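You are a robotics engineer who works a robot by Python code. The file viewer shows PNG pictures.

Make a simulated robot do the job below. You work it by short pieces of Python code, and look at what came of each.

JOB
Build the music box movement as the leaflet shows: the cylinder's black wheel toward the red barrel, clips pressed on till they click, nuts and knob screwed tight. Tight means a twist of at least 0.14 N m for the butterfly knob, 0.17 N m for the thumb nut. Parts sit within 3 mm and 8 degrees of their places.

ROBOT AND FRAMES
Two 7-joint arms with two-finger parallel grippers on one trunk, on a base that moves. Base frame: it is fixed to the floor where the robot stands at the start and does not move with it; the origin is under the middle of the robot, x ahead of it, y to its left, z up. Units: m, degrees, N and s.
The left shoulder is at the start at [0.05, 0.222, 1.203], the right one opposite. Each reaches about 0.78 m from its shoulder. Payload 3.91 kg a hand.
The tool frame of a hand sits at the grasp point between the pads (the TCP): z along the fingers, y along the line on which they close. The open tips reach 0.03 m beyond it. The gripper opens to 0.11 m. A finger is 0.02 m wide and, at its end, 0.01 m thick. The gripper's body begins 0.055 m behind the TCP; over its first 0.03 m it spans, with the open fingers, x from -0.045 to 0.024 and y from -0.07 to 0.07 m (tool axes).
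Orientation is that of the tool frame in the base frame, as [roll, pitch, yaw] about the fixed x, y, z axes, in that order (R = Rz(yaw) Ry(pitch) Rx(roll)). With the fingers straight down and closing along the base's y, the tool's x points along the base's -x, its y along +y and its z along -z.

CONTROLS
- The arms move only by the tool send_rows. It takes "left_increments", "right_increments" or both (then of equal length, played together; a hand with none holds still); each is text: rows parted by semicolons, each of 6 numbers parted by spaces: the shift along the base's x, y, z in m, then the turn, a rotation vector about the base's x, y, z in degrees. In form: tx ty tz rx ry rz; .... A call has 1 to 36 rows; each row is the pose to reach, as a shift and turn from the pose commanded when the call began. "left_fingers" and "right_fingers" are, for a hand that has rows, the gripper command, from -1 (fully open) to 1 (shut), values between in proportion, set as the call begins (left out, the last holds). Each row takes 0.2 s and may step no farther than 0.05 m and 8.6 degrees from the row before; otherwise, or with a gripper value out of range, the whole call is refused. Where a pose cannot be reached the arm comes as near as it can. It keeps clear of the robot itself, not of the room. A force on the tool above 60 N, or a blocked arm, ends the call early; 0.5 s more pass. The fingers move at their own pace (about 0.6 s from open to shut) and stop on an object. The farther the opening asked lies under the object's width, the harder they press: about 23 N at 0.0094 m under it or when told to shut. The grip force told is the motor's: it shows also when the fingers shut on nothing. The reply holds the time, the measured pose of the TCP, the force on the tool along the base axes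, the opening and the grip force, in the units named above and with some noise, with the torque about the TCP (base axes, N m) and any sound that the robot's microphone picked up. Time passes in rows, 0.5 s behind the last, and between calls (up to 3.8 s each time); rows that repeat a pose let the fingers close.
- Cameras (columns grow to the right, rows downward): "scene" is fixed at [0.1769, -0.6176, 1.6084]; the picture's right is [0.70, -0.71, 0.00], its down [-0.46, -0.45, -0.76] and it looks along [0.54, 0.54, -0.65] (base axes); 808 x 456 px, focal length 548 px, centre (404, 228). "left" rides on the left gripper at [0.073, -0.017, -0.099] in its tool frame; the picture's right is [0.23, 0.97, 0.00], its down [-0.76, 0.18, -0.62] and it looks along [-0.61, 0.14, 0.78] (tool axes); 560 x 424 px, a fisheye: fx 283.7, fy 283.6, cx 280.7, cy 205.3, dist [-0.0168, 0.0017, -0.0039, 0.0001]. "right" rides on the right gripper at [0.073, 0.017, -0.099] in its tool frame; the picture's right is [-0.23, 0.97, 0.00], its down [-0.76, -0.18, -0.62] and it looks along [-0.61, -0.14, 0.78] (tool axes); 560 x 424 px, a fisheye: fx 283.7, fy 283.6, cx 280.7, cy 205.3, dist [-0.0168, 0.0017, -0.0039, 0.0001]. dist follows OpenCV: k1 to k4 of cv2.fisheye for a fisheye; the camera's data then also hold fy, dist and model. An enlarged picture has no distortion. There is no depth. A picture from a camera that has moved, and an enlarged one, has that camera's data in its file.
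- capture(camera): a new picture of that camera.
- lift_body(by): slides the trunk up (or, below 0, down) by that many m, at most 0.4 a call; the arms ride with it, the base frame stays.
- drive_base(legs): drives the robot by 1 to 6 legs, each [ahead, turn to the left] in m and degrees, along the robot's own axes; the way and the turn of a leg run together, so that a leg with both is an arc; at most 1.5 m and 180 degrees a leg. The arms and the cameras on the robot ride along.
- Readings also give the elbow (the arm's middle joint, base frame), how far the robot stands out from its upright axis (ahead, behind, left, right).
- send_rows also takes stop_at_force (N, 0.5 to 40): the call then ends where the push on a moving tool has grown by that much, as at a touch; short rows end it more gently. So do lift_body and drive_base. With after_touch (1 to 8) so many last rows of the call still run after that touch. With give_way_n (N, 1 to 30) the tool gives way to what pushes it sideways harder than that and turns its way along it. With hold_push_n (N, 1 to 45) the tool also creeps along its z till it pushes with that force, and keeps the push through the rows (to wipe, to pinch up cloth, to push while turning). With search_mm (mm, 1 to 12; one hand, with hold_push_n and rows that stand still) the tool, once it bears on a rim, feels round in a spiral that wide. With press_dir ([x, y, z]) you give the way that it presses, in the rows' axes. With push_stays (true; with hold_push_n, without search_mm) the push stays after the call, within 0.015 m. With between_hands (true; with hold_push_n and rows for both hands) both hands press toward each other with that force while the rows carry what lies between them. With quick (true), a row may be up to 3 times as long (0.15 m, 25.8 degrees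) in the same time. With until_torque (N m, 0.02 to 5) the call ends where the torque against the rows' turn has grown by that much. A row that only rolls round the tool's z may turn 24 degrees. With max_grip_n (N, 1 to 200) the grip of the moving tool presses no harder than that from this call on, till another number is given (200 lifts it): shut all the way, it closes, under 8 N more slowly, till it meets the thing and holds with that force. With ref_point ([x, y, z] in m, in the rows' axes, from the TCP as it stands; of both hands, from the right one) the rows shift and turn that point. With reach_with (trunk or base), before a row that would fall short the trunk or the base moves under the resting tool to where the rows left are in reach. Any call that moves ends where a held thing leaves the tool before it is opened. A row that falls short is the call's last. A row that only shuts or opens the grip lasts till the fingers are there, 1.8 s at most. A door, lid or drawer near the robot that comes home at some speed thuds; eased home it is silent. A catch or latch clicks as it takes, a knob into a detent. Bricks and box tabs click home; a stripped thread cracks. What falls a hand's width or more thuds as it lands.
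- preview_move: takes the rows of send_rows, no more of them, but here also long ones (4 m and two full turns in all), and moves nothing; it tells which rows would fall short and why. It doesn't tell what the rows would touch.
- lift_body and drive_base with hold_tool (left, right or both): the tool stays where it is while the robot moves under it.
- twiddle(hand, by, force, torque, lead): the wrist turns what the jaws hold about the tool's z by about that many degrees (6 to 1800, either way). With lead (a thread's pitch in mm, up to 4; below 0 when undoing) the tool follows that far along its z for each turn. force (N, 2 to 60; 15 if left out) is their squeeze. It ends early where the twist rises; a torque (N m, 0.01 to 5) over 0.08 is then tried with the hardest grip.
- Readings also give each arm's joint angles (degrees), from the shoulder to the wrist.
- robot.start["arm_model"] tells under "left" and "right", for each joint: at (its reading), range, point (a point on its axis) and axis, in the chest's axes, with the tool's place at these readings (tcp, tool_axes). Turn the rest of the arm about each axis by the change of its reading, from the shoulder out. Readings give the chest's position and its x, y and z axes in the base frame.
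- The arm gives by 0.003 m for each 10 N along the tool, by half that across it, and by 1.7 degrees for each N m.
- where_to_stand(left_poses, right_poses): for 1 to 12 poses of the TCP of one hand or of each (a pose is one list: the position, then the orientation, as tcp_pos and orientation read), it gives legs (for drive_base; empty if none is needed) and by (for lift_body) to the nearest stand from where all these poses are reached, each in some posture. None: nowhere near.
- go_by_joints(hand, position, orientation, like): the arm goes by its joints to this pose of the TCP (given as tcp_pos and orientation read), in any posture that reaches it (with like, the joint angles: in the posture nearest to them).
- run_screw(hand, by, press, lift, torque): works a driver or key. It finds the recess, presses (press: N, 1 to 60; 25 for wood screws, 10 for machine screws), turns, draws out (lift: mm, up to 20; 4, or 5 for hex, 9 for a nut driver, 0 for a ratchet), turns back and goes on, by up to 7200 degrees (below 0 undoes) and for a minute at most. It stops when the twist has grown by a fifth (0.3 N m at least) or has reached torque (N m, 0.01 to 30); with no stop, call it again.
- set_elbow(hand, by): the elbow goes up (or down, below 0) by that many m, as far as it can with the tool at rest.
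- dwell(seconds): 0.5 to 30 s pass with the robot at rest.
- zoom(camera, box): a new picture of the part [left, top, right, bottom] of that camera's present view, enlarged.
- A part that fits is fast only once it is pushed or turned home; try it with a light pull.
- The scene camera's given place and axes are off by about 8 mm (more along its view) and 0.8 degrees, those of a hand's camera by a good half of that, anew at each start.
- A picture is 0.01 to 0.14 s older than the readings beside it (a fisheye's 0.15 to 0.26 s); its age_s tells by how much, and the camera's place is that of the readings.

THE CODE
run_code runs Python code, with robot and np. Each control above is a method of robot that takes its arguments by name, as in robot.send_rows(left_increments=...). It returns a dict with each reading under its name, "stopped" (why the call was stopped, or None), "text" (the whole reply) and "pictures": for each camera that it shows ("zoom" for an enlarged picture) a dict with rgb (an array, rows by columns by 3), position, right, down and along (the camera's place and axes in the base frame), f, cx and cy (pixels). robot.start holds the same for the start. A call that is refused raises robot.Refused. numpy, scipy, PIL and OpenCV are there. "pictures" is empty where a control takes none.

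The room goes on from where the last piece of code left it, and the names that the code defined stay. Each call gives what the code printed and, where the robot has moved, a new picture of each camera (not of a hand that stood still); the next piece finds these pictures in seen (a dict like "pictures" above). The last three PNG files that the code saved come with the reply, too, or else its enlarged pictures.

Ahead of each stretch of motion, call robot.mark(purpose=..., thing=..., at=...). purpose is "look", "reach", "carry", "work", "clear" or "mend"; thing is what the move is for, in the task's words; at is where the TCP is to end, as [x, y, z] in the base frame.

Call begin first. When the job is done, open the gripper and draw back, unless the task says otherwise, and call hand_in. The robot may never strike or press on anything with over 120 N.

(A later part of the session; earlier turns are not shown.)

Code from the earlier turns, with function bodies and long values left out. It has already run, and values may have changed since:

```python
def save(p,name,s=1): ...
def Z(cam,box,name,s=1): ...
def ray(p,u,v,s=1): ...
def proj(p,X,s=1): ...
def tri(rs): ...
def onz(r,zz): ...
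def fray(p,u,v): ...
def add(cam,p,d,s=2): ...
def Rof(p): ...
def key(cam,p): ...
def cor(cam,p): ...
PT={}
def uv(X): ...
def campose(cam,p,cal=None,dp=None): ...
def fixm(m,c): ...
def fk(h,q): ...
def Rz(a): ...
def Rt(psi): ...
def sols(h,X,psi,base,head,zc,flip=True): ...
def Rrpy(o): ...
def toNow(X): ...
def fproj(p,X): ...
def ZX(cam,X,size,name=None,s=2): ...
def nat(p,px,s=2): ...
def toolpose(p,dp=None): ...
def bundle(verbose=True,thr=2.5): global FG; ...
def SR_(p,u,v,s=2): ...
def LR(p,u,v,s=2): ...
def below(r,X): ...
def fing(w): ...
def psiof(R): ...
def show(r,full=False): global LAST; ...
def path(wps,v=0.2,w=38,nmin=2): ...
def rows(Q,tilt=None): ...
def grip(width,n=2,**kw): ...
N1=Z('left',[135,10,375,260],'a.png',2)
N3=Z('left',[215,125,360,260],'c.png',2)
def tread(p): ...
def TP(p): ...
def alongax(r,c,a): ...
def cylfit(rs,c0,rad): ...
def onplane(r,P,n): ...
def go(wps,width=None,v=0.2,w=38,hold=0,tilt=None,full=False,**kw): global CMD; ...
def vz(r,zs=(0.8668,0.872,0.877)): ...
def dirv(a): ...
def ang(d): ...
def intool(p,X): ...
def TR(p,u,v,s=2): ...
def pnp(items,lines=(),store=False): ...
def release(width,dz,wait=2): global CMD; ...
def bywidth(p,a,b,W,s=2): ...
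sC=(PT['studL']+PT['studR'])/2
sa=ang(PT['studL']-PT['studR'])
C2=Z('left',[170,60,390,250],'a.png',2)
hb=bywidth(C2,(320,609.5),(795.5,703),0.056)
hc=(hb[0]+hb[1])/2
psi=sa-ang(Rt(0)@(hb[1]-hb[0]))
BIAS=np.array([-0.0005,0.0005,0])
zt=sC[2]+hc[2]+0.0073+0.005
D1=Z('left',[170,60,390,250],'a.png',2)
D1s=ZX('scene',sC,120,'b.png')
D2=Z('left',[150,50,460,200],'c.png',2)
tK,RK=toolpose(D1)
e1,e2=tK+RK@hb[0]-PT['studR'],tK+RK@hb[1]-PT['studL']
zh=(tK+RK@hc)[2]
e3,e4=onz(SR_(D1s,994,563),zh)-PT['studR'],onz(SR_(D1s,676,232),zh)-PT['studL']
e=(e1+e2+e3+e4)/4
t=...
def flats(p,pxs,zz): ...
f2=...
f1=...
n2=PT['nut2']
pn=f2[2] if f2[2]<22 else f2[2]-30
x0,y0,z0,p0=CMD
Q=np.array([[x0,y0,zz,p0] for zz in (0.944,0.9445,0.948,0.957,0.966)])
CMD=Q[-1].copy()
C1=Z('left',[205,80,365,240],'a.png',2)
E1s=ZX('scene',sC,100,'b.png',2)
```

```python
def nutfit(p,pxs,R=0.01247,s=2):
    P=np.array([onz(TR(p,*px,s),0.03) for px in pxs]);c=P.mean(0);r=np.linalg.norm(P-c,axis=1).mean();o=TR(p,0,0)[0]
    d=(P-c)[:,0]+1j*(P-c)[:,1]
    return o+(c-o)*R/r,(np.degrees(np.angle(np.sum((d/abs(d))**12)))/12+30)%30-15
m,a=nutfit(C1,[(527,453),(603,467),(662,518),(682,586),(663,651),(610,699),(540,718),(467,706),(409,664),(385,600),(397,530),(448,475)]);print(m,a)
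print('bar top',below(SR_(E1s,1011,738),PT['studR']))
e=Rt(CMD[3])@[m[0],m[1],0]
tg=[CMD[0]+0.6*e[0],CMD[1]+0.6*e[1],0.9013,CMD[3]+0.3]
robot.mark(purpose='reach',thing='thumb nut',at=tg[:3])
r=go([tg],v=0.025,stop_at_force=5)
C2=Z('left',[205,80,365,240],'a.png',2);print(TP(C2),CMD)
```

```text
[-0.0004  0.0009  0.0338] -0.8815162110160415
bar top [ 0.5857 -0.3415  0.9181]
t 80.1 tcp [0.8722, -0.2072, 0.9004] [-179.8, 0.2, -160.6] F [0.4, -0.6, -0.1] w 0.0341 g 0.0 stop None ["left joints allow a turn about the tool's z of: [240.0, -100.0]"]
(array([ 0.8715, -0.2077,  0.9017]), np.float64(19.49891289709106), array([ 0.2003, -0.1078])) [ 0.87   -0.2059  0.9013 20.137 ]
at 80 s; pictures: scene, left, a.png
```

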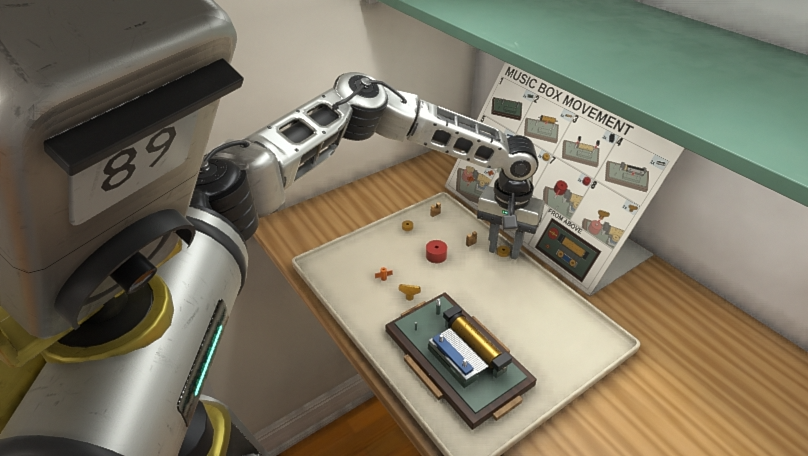

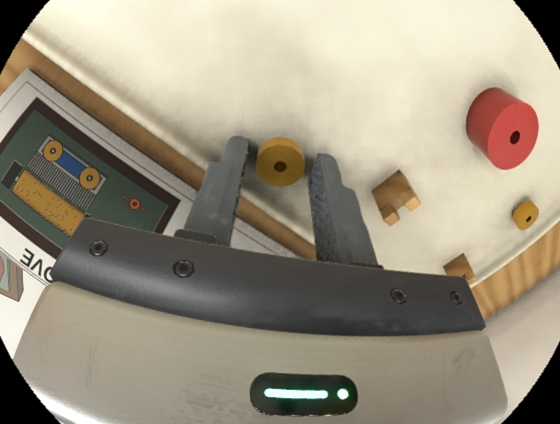

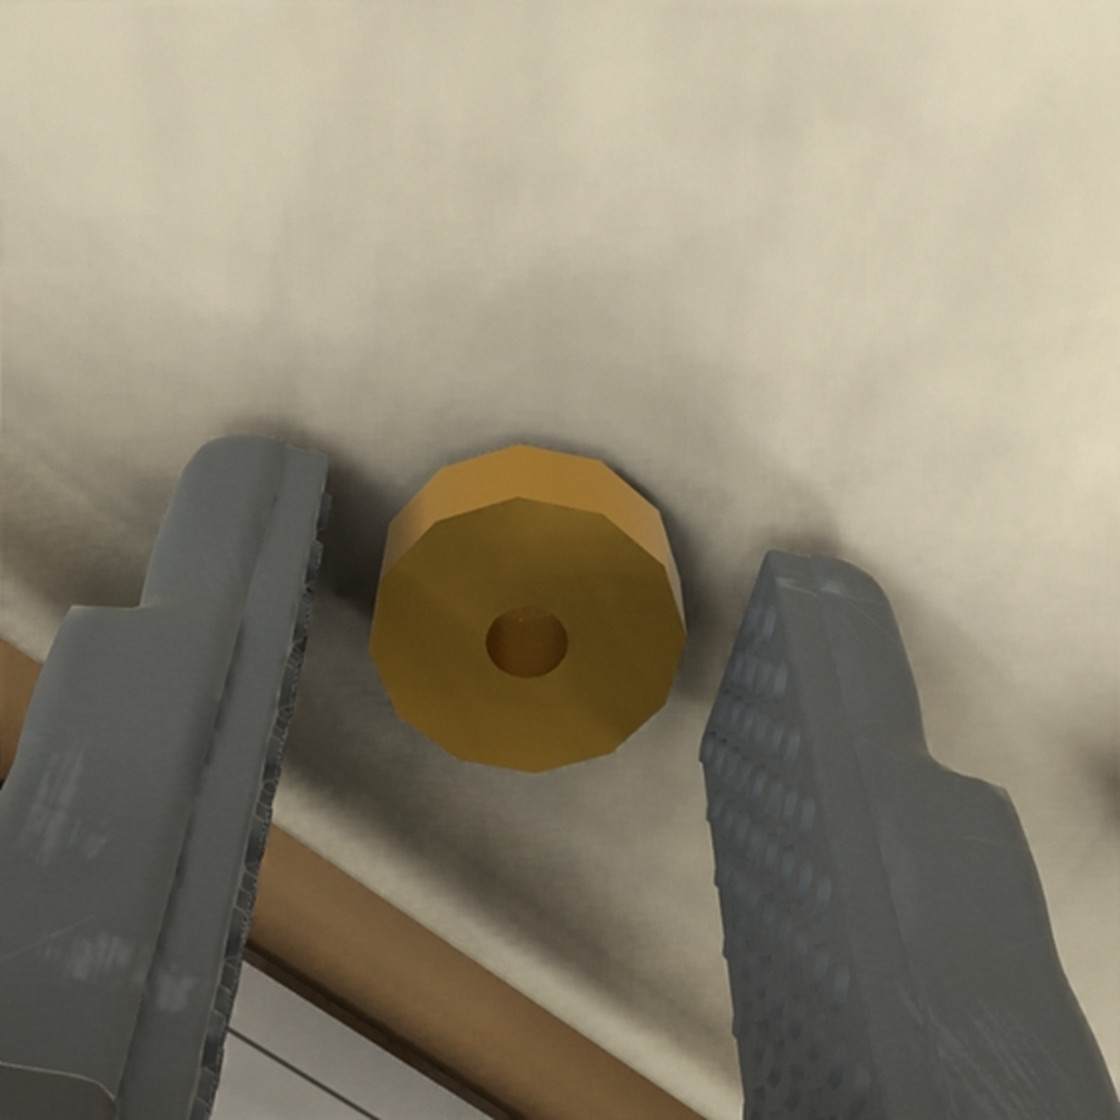

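```python
m,a=nutfit(C2,[(519,497),(601,512),(664,565),(686,636),(667,703),(611,753),(535,773),(456,760),(396,716),(370,650),(382,577),(437,520)]);print(m,a)
e=Rt(CMD[3])@[m[0],m[1]-0.0003,0]
r=go([[CMD[0]+e[0],CMD[1]+e[1],CMD[2],CMD[3]+0.6]],width=0.0,v=0.03,hold=1,max_grip_n=30)
C3=Z('left',[205,80,365,240],'a.png',2);print(TP(C3),CMD)
```

```text
[0.0007 0.0002 0.0235] -0.9137759695988237
t 80.7 tcp [0.8705, -0.2083, 0.9012] [-179.8, 0.2, -159.6] F [-0.1, 0.3, 0.4] w 0.0235 g 23.0 stop None ["left joints allow a turn about the tool's z of: [240.0, -100.0]"]
(array([ 0.8702, -0.2067,  0.9027]), np.float64(20.484836113027324), array([ 0.2801, -0.0962])) [ 0.8693 -0.2063  0.9013 20.737 ]
at 81 s; pictures: scene, left, a.png
```

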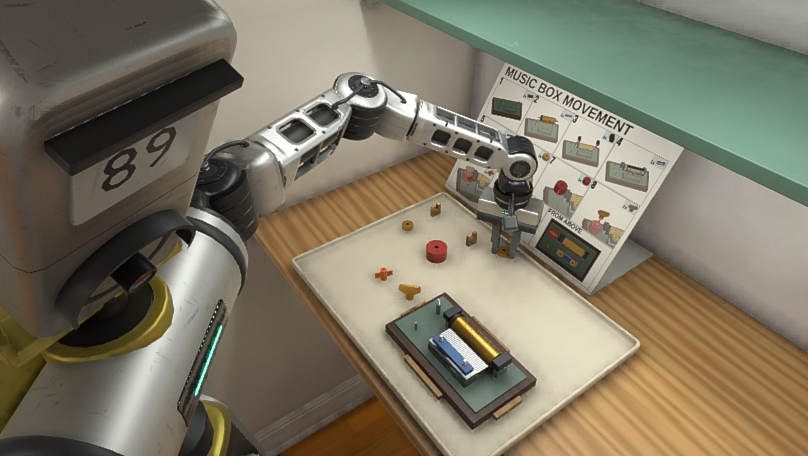

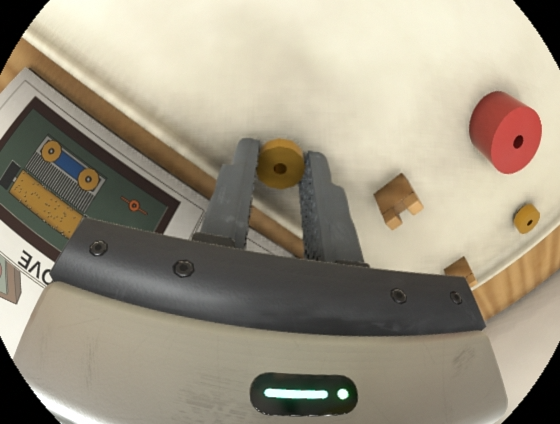

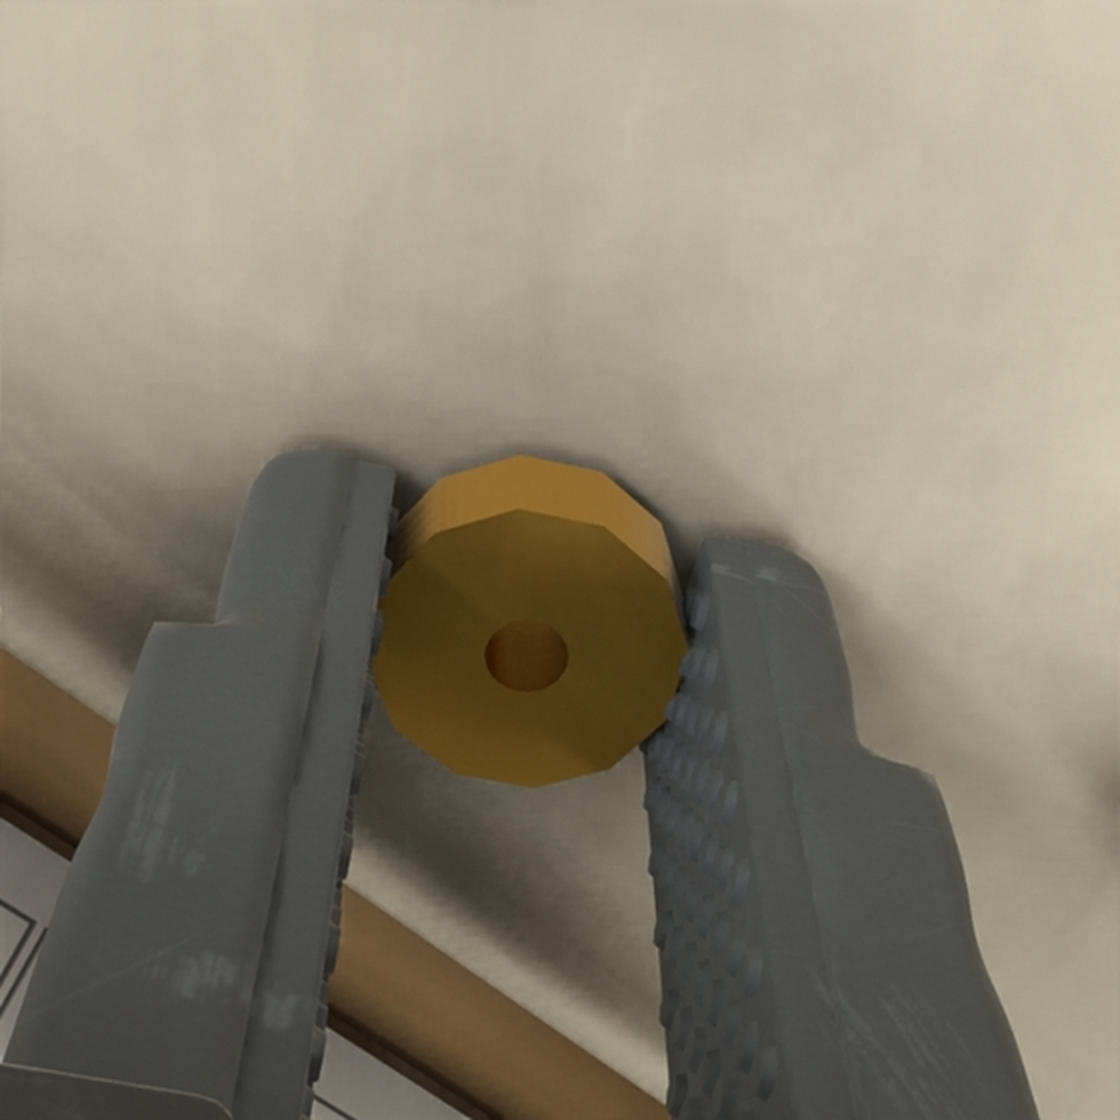

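```python
m,a=nutfit(C3,[(520,509),(603,524),(666,578),(688,649),(668,717),(611,767),(534,788),(455,774),(395,729),(368,662),(381,589),(437,532)]);print(m,a)
hn=m.copy();psi=CMD[3]
t=PT['studR']-Rt(psi)@np.array([hn[0],hn[1],0])+BIAS;zt=sC[2]+hn[2]+0.0125+0.004
robot.mark(purpose='carry',thing='thumb nut',at=[t[0],t[1],zt])
x0,y0,_,p0=CMD
go([[x0,y0,0.92,p0],[x0-0.02,y0,0.975,p0],[t[0],t[1],1.0,psi],[t[0],t[1],0.982,psi],[t[0],t[1],zt,psi]],v=0.15,hold=2,max_grip_n=200)
D1=Z('left',[205,80,365,240],'a.png',2);print(TP(D1),CMD)
D1s=ZX('scene',sC,120,'b.png');
D2=Z('left',[170,10,490,250],'c.png',2)
```

```text
[0.0008 0.0002 0.0215] -0.6435542499506326
t 84.2 tcp [0.5866, -0.3413, 0.9652] [-179.8, 0.2, -159.6] F [-0.2, 0.5, -0.6] w 0.0232 g 23.3 stop None ["left joints allow a turn about the tool's z of: [300.0, -30.0]"]
(array([ 0.5842, -0.341 ,  0.9669]), np.float64(20.54155073229224), array([ 0.2976, -0.1579])) [ 0.5858 -0.3406  0.9675 20.737 ]
at 84 s; pictures: scene, left, a.png, b.png, c.png
```

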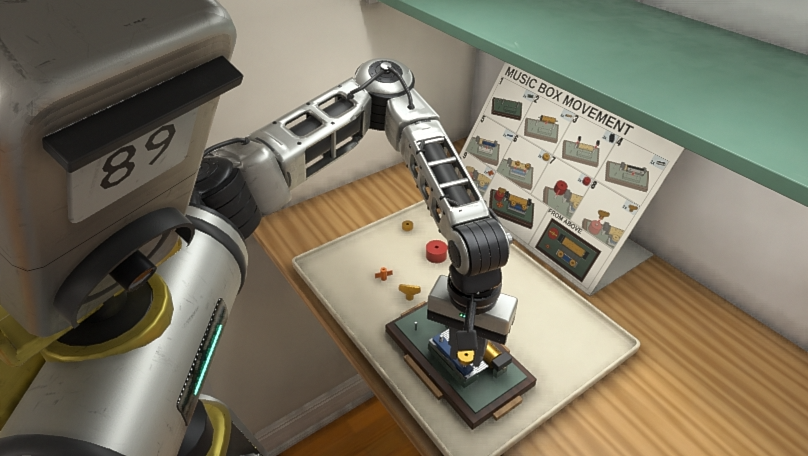

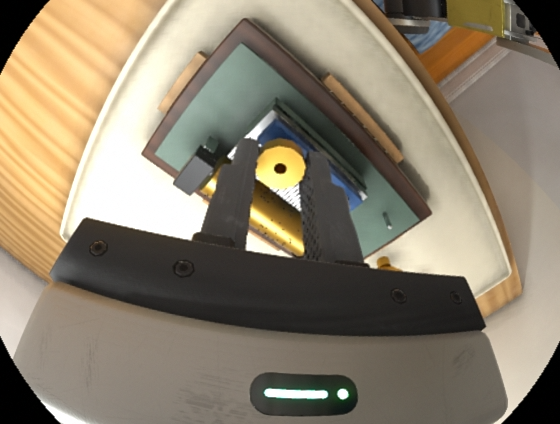

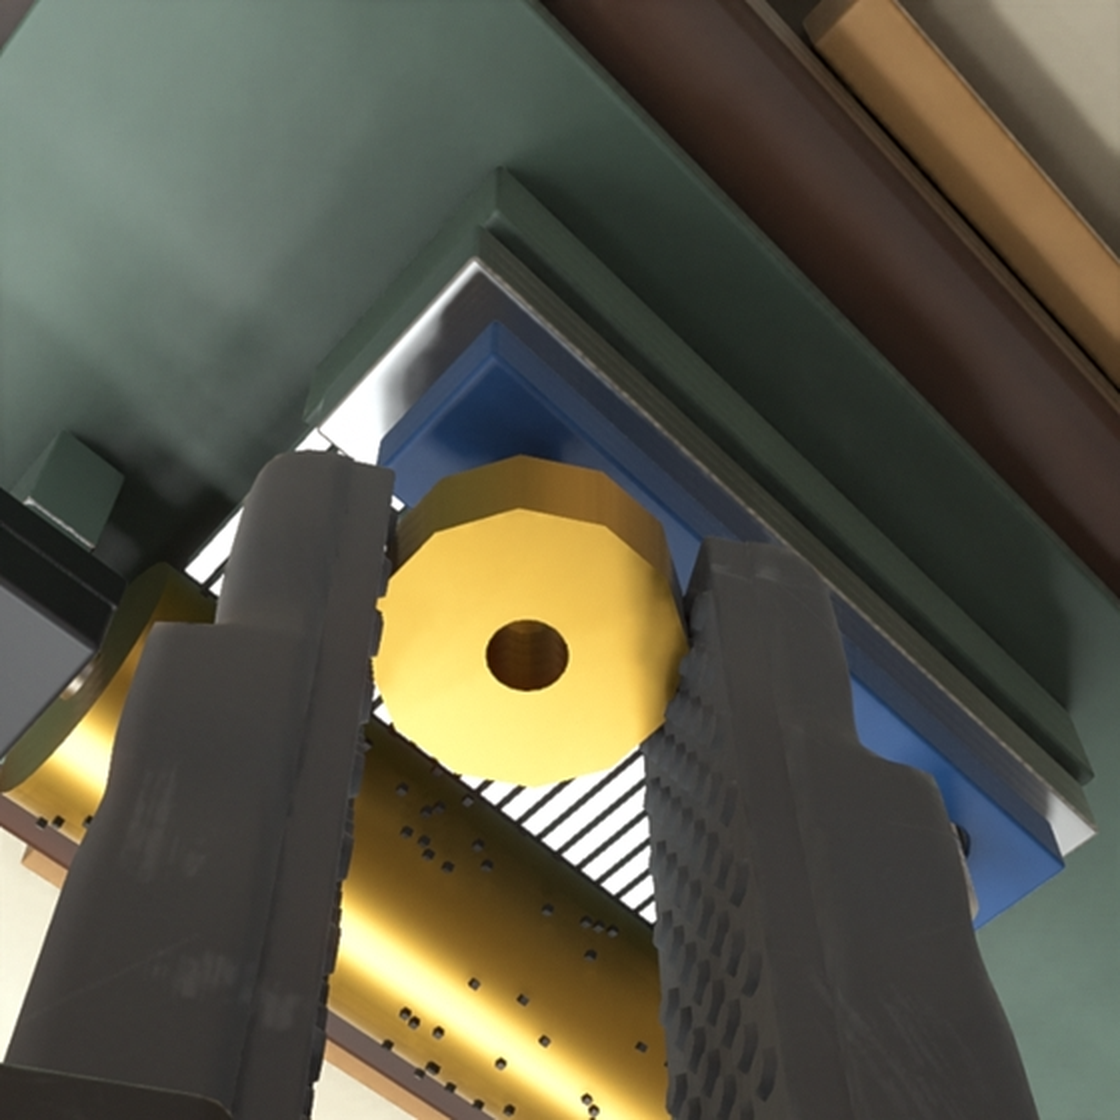

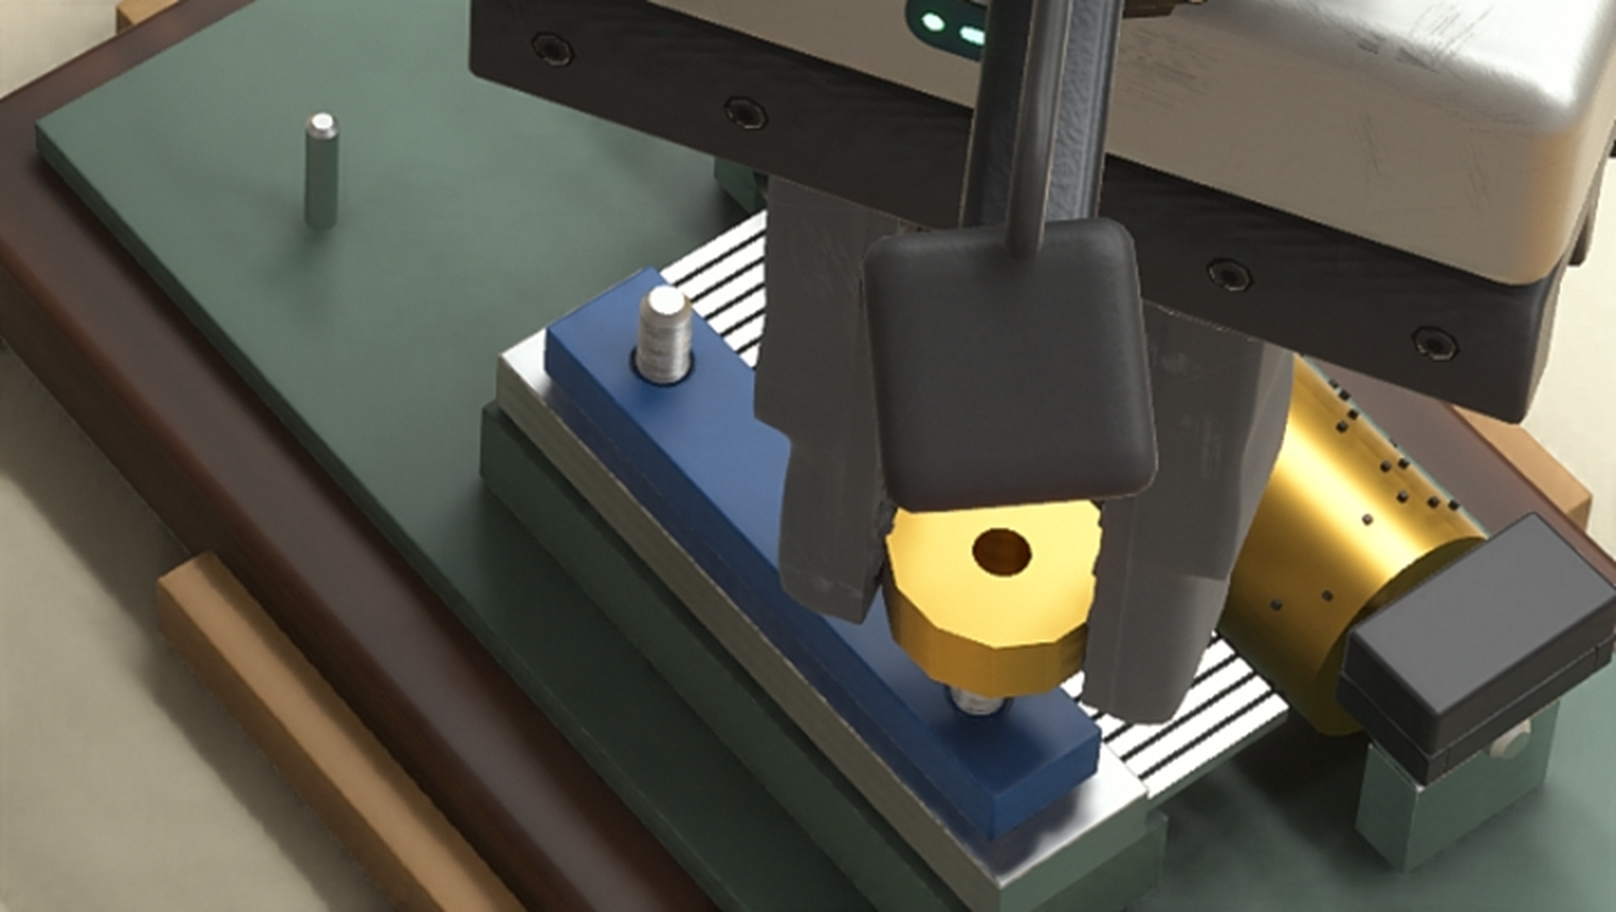

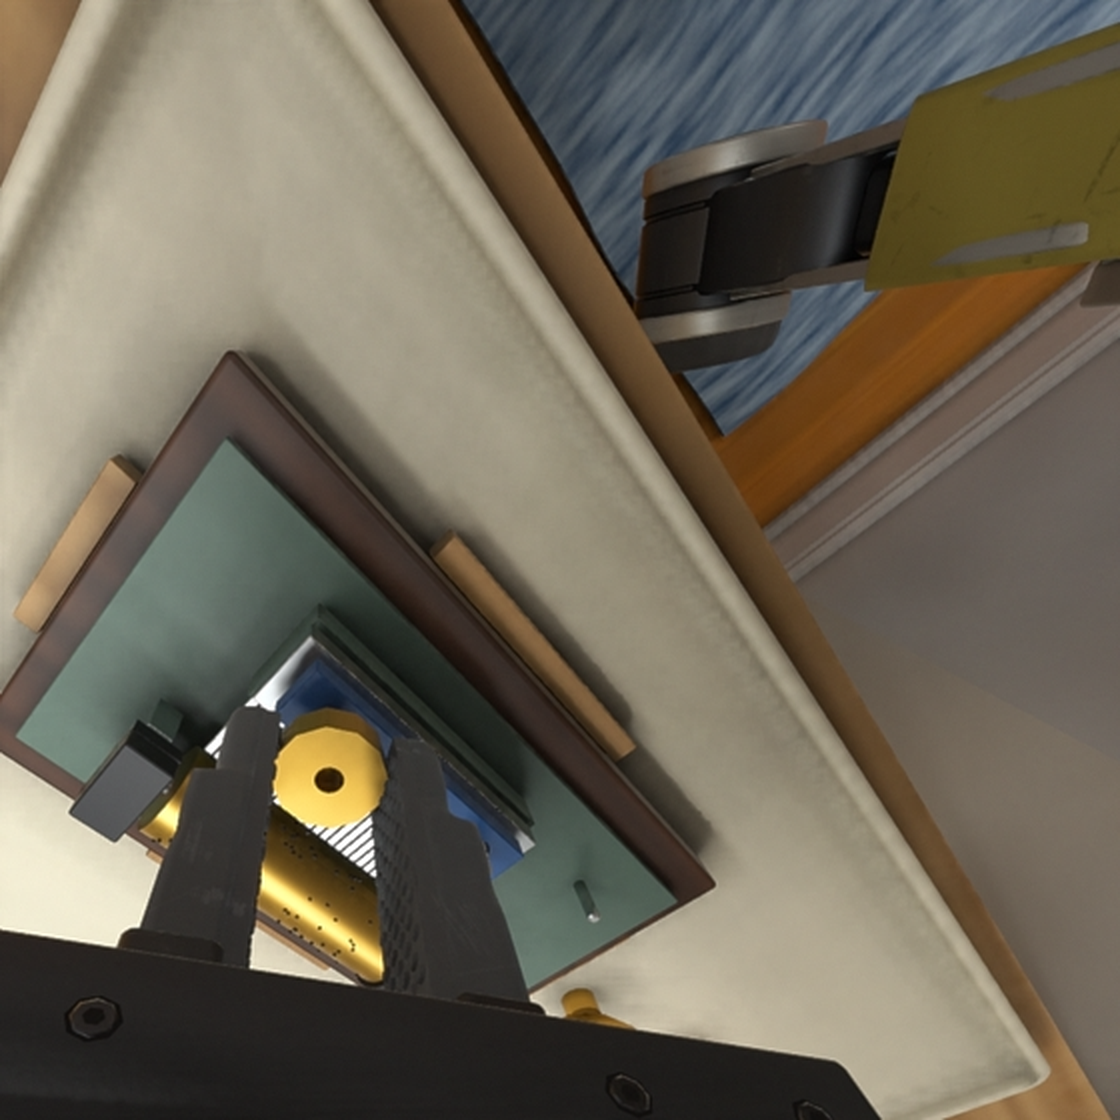

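```python
pnp([(D1,'benchFR',(497,212)),(D1,'benchFL',(1094,774)),(D1,'benchBR',(303,416)),(D2,'plateFR',(226,440)),(D2,'plateFL',(678,904)),(D2,'plateBR',(16,737)),(D2,'pin',(594,919))],[],True)
tK,RK=toolpose(D1);hn=onz(TR(D1,527.5,655),0.022);print(hn)
e=tK+RK@(hn+[0,0,0.0125])-PT['studR'];print('nut bottom - stud',e)
print('scene',onz(SR_(D1s,1002,552),tK[2]-0.022)-PT['studR'])
```

```text
pnp res mm [-0.11 -0.14 -0.12  0.33 -0.02  0.42  0.11 -0.18 -0.06 -0.49  0.02 -0.22  0.16  0.32] dp [ 1.33 -0.27  0.32 -2.27  0.86 -2.25]
tool (array([ 0.5855, -0.3417,  0.9671]), np.float64(20.4128862439428), array([ 0.2479, -0.2884])) -CMD [-0.21 -1.03 -0.46]
[0.0005 0.0003 0.022 ]
nut bottom - stud [-0.0003 -0.0005  0.003 ]
scene [-0.0002 -0.0015  0.0155]
at 84 s; pictures: none, as the robot has not moved
```

```python
t=CMD[:3]+[0.0001,0.0005,0];p0=CMD[3]
robot.mark(purpose='carry',thing='thumb nut',at=[t[0],t[1],0.96])
r=go([[t[0],t[1],t[2]-0.001,p0],[t[0],t[1],t[2]-0.003,p0],[t[0],t[1],0.953,p0]],v=0.01,stop_at_force=4,tilt=[0.15,0.2])
D3=Z('left',[205,80,365,240],'a.png',2);print(TP(D3),CMD)
D3s=ZX('scene',sC,120,'b.png',2);
```

```text
t 86.4 tcp [0.5857, -0.3396, 0.9583] [-179.8, 0.2, -159.6] F [-0.7, 0.5, 0.7] w 0.0232 g 23.0 stop stopped in row 8 (left hand): the force on the tool changed by as much as was asked; the commanded pose now lies on the row's line, as far along as the tool got ["left joints allow a turn about the tool's z of: [300.0, -30.0]", "stopped in row 8 (left hand): the force on the tool changed by as much as was asked; the commanded pose now lies on the row's line, as far along as the tool got"]
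(array([ 0.5858, -0.341 ,  0.9561]), np.float64(20.45241560374552), array([ 0.2633, -0.1602])) [ 0.5859 -0.3401  0.9583 20.737 ]
at 86 s; pictures: scene, left, a.png, b.png
```

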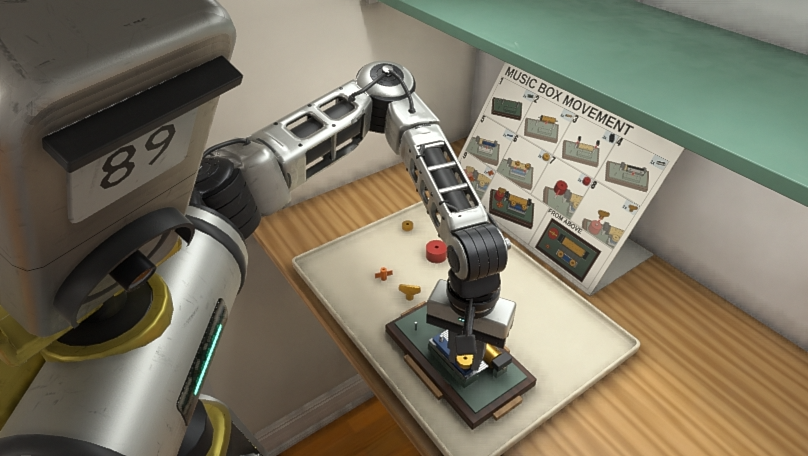

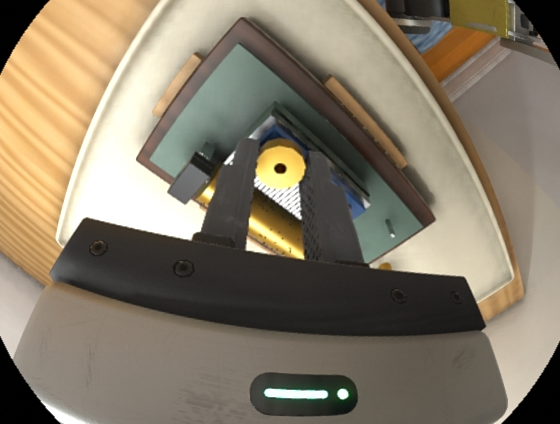

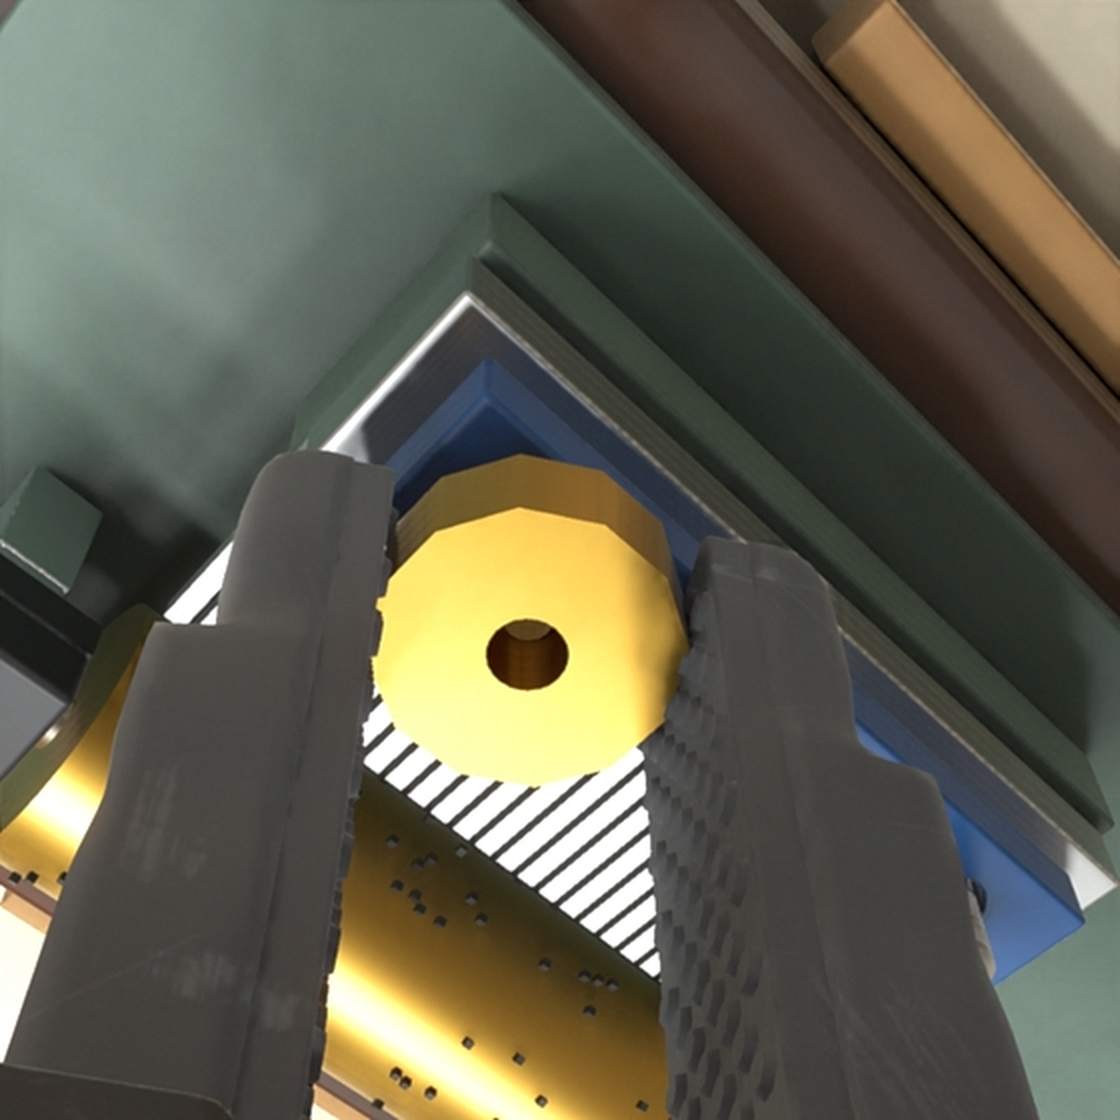

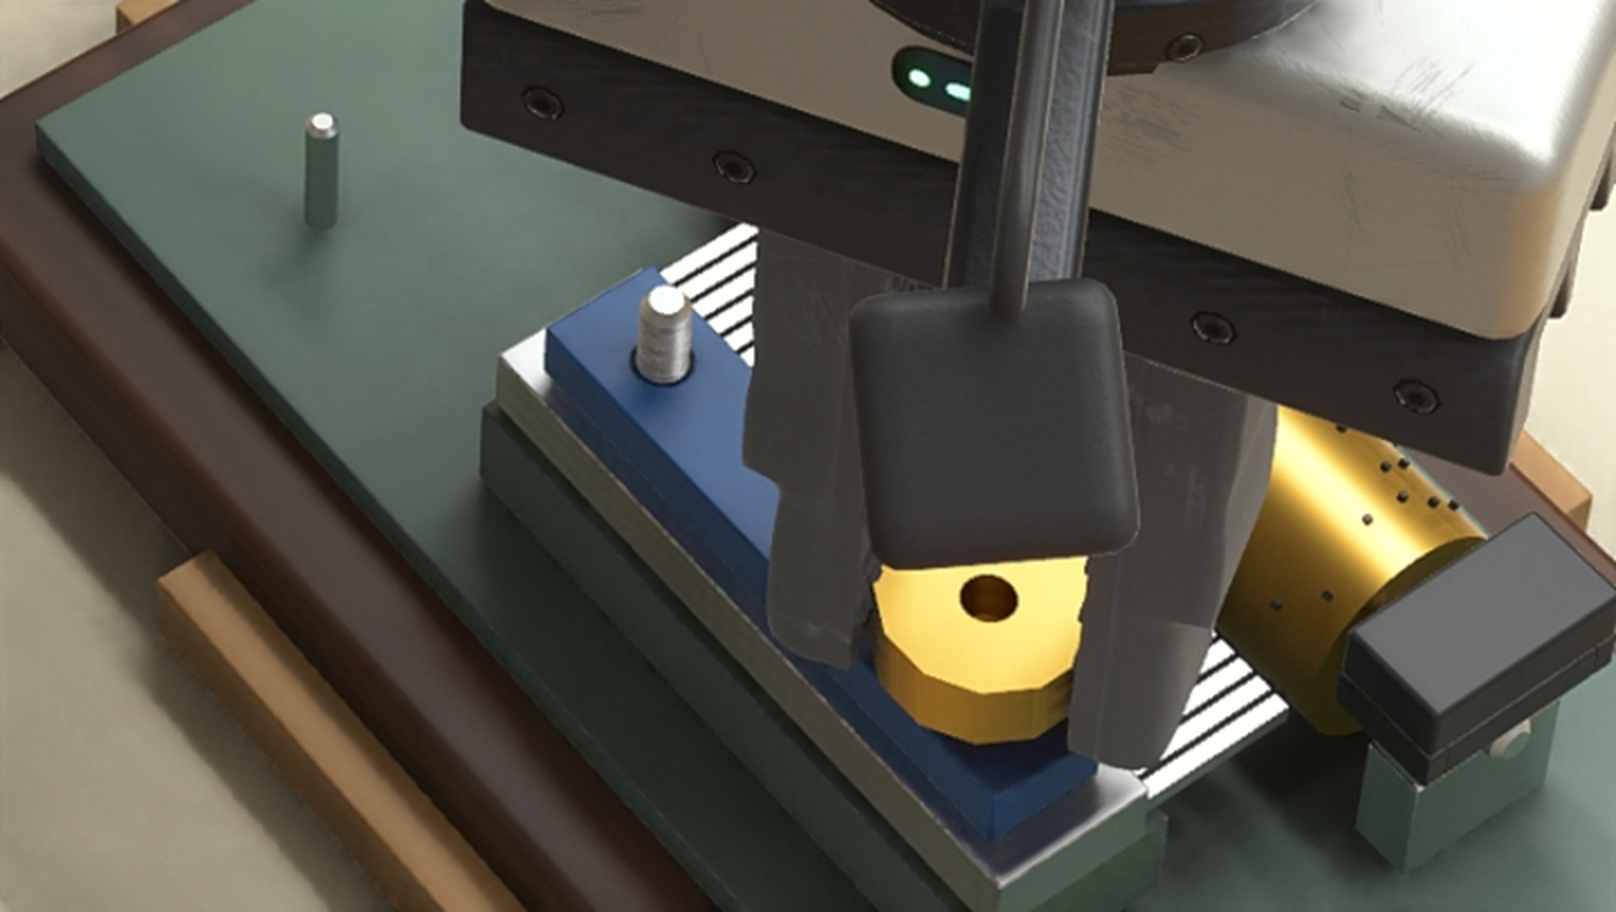

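```python
print('nut top',below(SR_(D3s,989,598),PT['studR']))
def roll(deg,step=19,dz=0,**kw):
    global CMD
    n=int(np.ceil(abs(deg)/step))+1;wt=np.ones(n);wt[0]=wt[-1]=0.5;s=np.cumsum(wt)/wt.sum()
    tx=';'.join(f"0 0 {dz*f:.5f} 0 0 {-deg*f:.2f}" for f in s)
    pv=robot.preview_move(left_increments=tx)['text'];print(pv)
    assert 'every row' in pv
    r=robot.send_rows(left_increments=tx,**kw);show(r,True)
    return r
def psi_now(r,near):
    p=psiof(Rrpy(r['left_orientation']));return p+360*np.round((near-p)/360)
robot.mark(purpose='work',thing='thumb nut',at=[CMD[0],CMD[1],0.953])
r=roll(280,hold_push_n=4,until_torque=0.15)
D4=Z('left',[205,80,365,240],'a.png',2);print(TP(D4),CMD)
D4s=ZX('scene',sC,120,'b.png',2);
```

```text
nut top [ 0.5856 -0.3415  0.9354]
every row is in reach
time_s: 90.0
left_tcp_pos: [0.5854, -0.3394, 0.9556]
left_orientation: [179.9, 0.3, -80.1]
left_contact_force: [-3.8, 2.4, 2.5]
left_torque: [-0.03, -0.05, 0.01]
left_width: 0.0233
left_grasp_force: 23.0
left_joint angles: [94.3, 54.8, -106.3, 120.6, 85.9, -77.9, -146.4]
left_elbow: [0.6826, -0.0747, 1.2076]
left joints allow a turn about the tool's z of: [20.0, -320.0]
robot x, y, heading: [0.1864, -0.2047, -47.9]
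(array([ 0.5837, -0.3407,  0.9561]), np.float64(99.8973209288182), array([-0.2159,  0.2723])) [ 0.5859 -0.3401  0.9583 20.737 ]
at 90 s; pictures: scene, left, a.png, b.png
```

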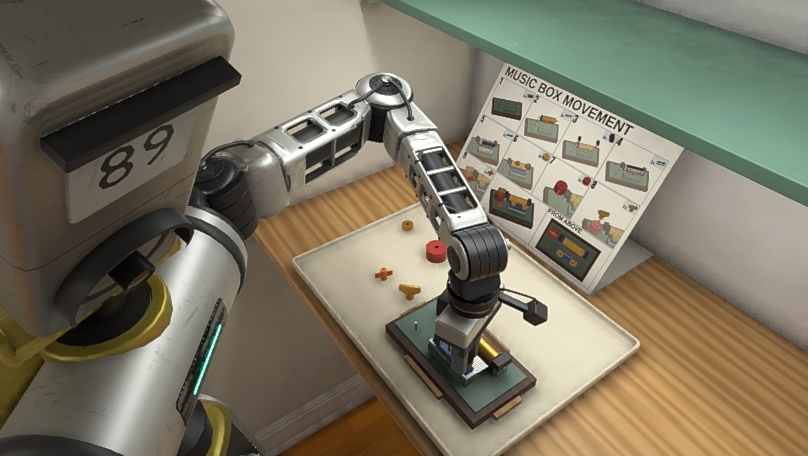

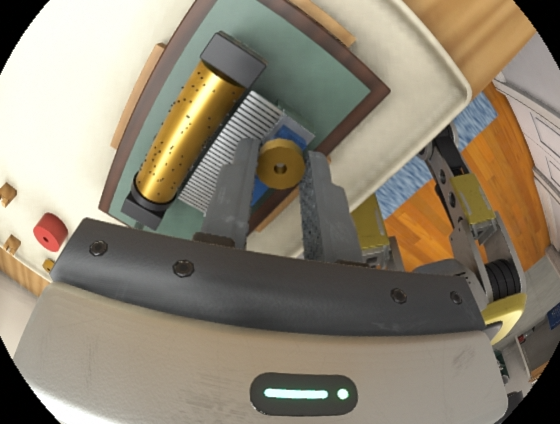

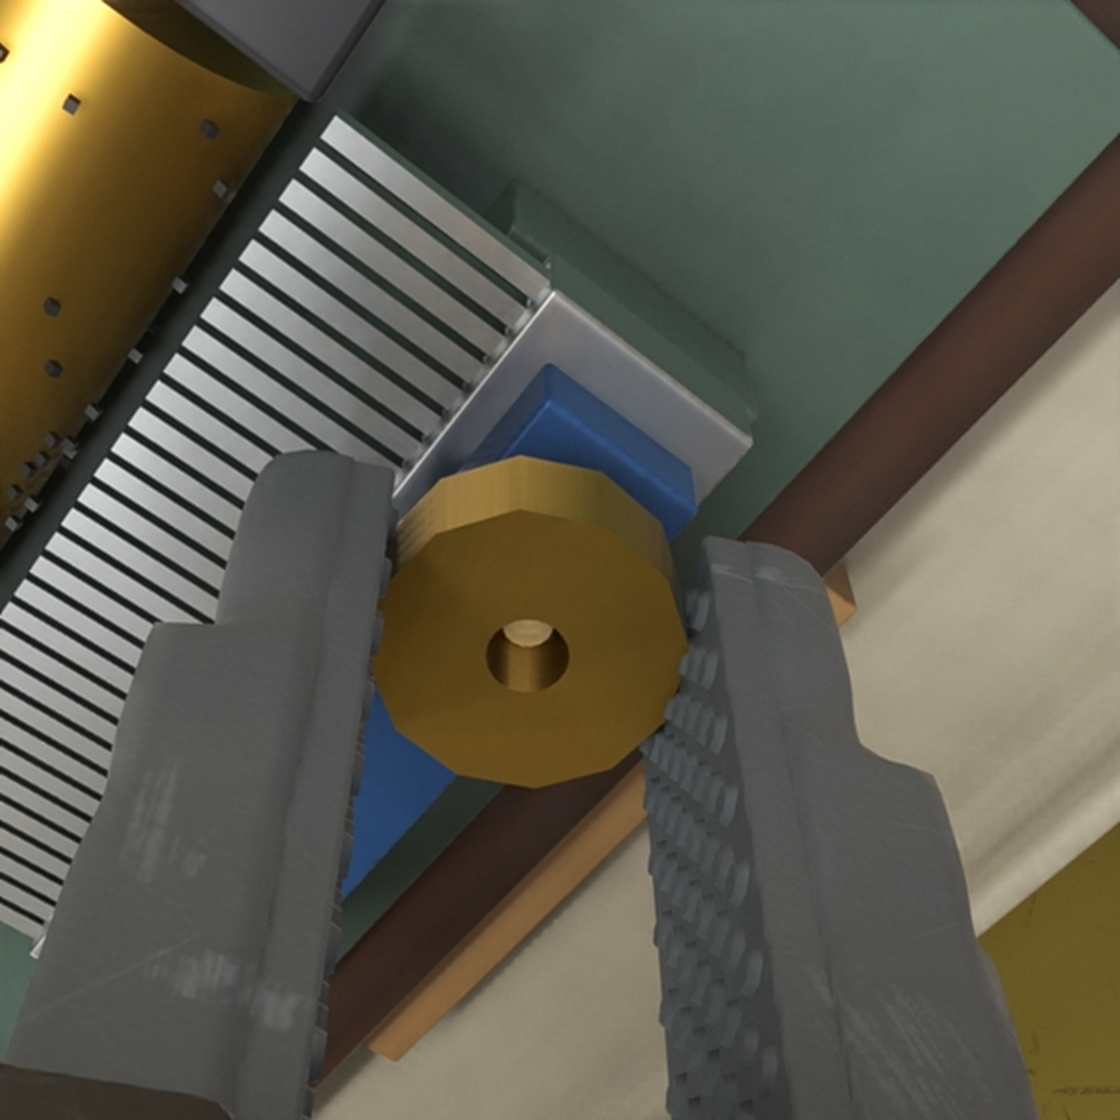

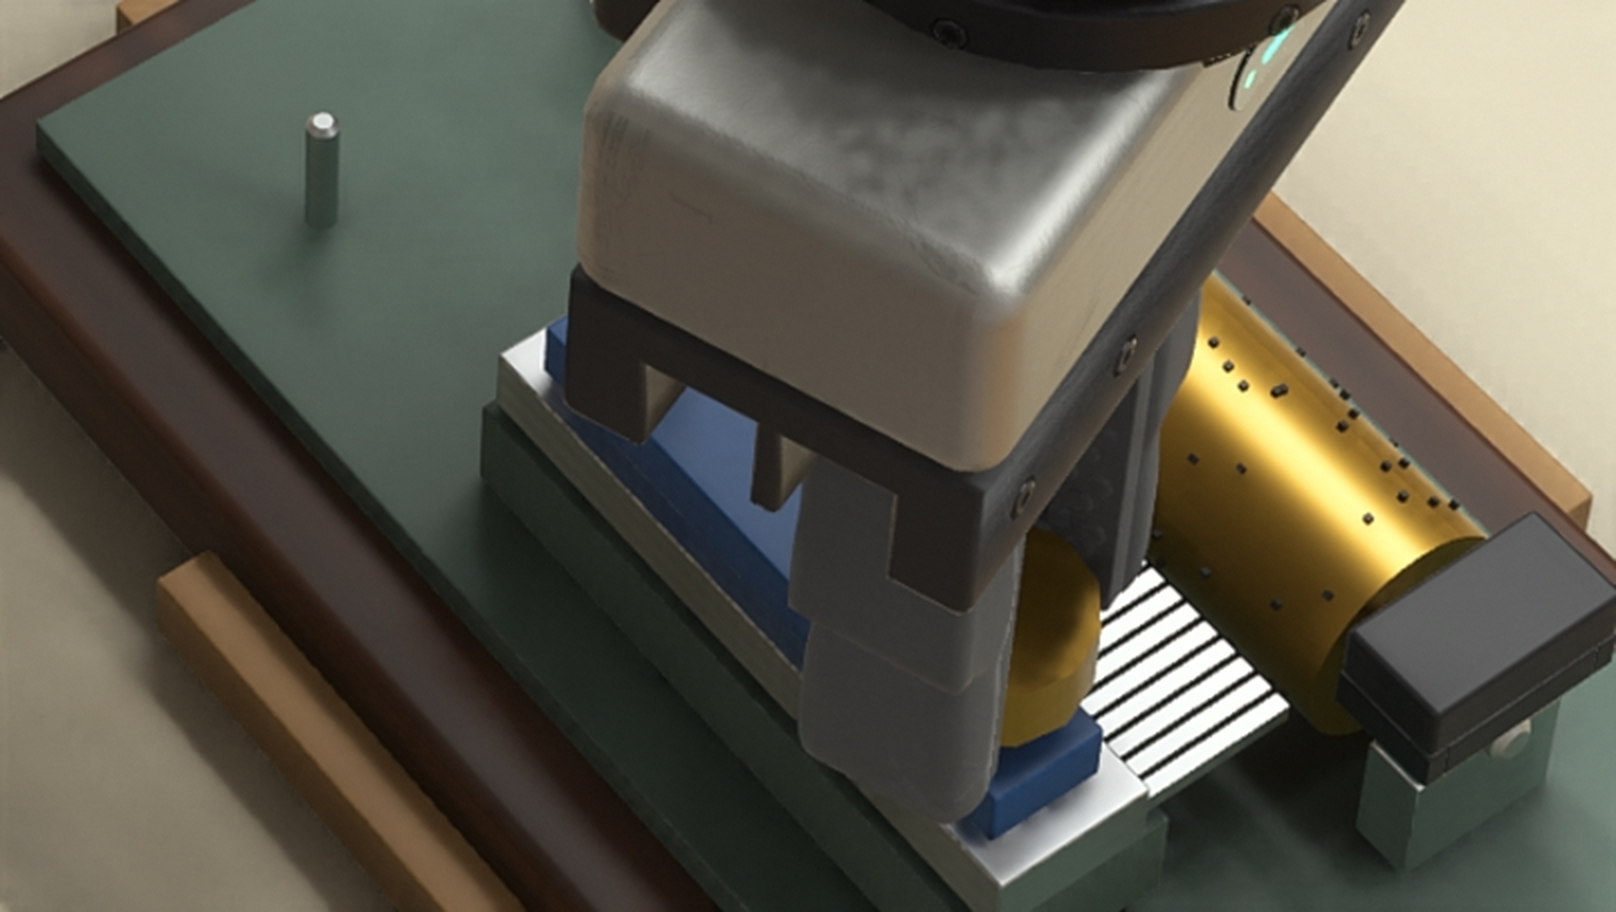

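```python
robot.mark(purpose='work',thing='thumb nut',at=[CMD[0],CMD[1],0.9525])
r=robot.twiddle(hand='left',by=1800,force=15,torque=0.23,lead=1.25);show(r,True)
D5=Z('left',[205,80,365,240],'a.png',2);print(TP(D5),CMD)
D5s=ZX('scene',sC,120,'b.png',2);
```

```text
time_s: 134.6
left_tcp_pos: [0.5848, -0.341, 0.9535]
left_orientation: [179.9, 1.0, 89.4]
left_contact_force: [0.2, -0.4, -0.4]
left_mean force: [0.13, -0.69, -0.25]
left_torque: [-0.02, 0.0, 0.02]
left_width: 0.0373
left_grasp_force: 0.0
left_joint angles: [51.4, 51.1, -56.2, 121.3, 70.5, -102.4, 17.9]
left_elbow: [0.657, -0.0667, 1.0825]
robot x, y, heading: [0.1864, -0.2047, -47.9]
fingers rolled: 845.0
strokes: 8
stopped: the twist at the wrist rose to the torque asked for
(array([ 0.5842, -0.3418,  0.955 ]), np.float64(-90.67490446699509), array([ 0.0532, -1.0126])) [ 0.5859 -0.3401  0.9583 20.737 ]
at 135 s; pictures: scene, left, a.png, b.png
```

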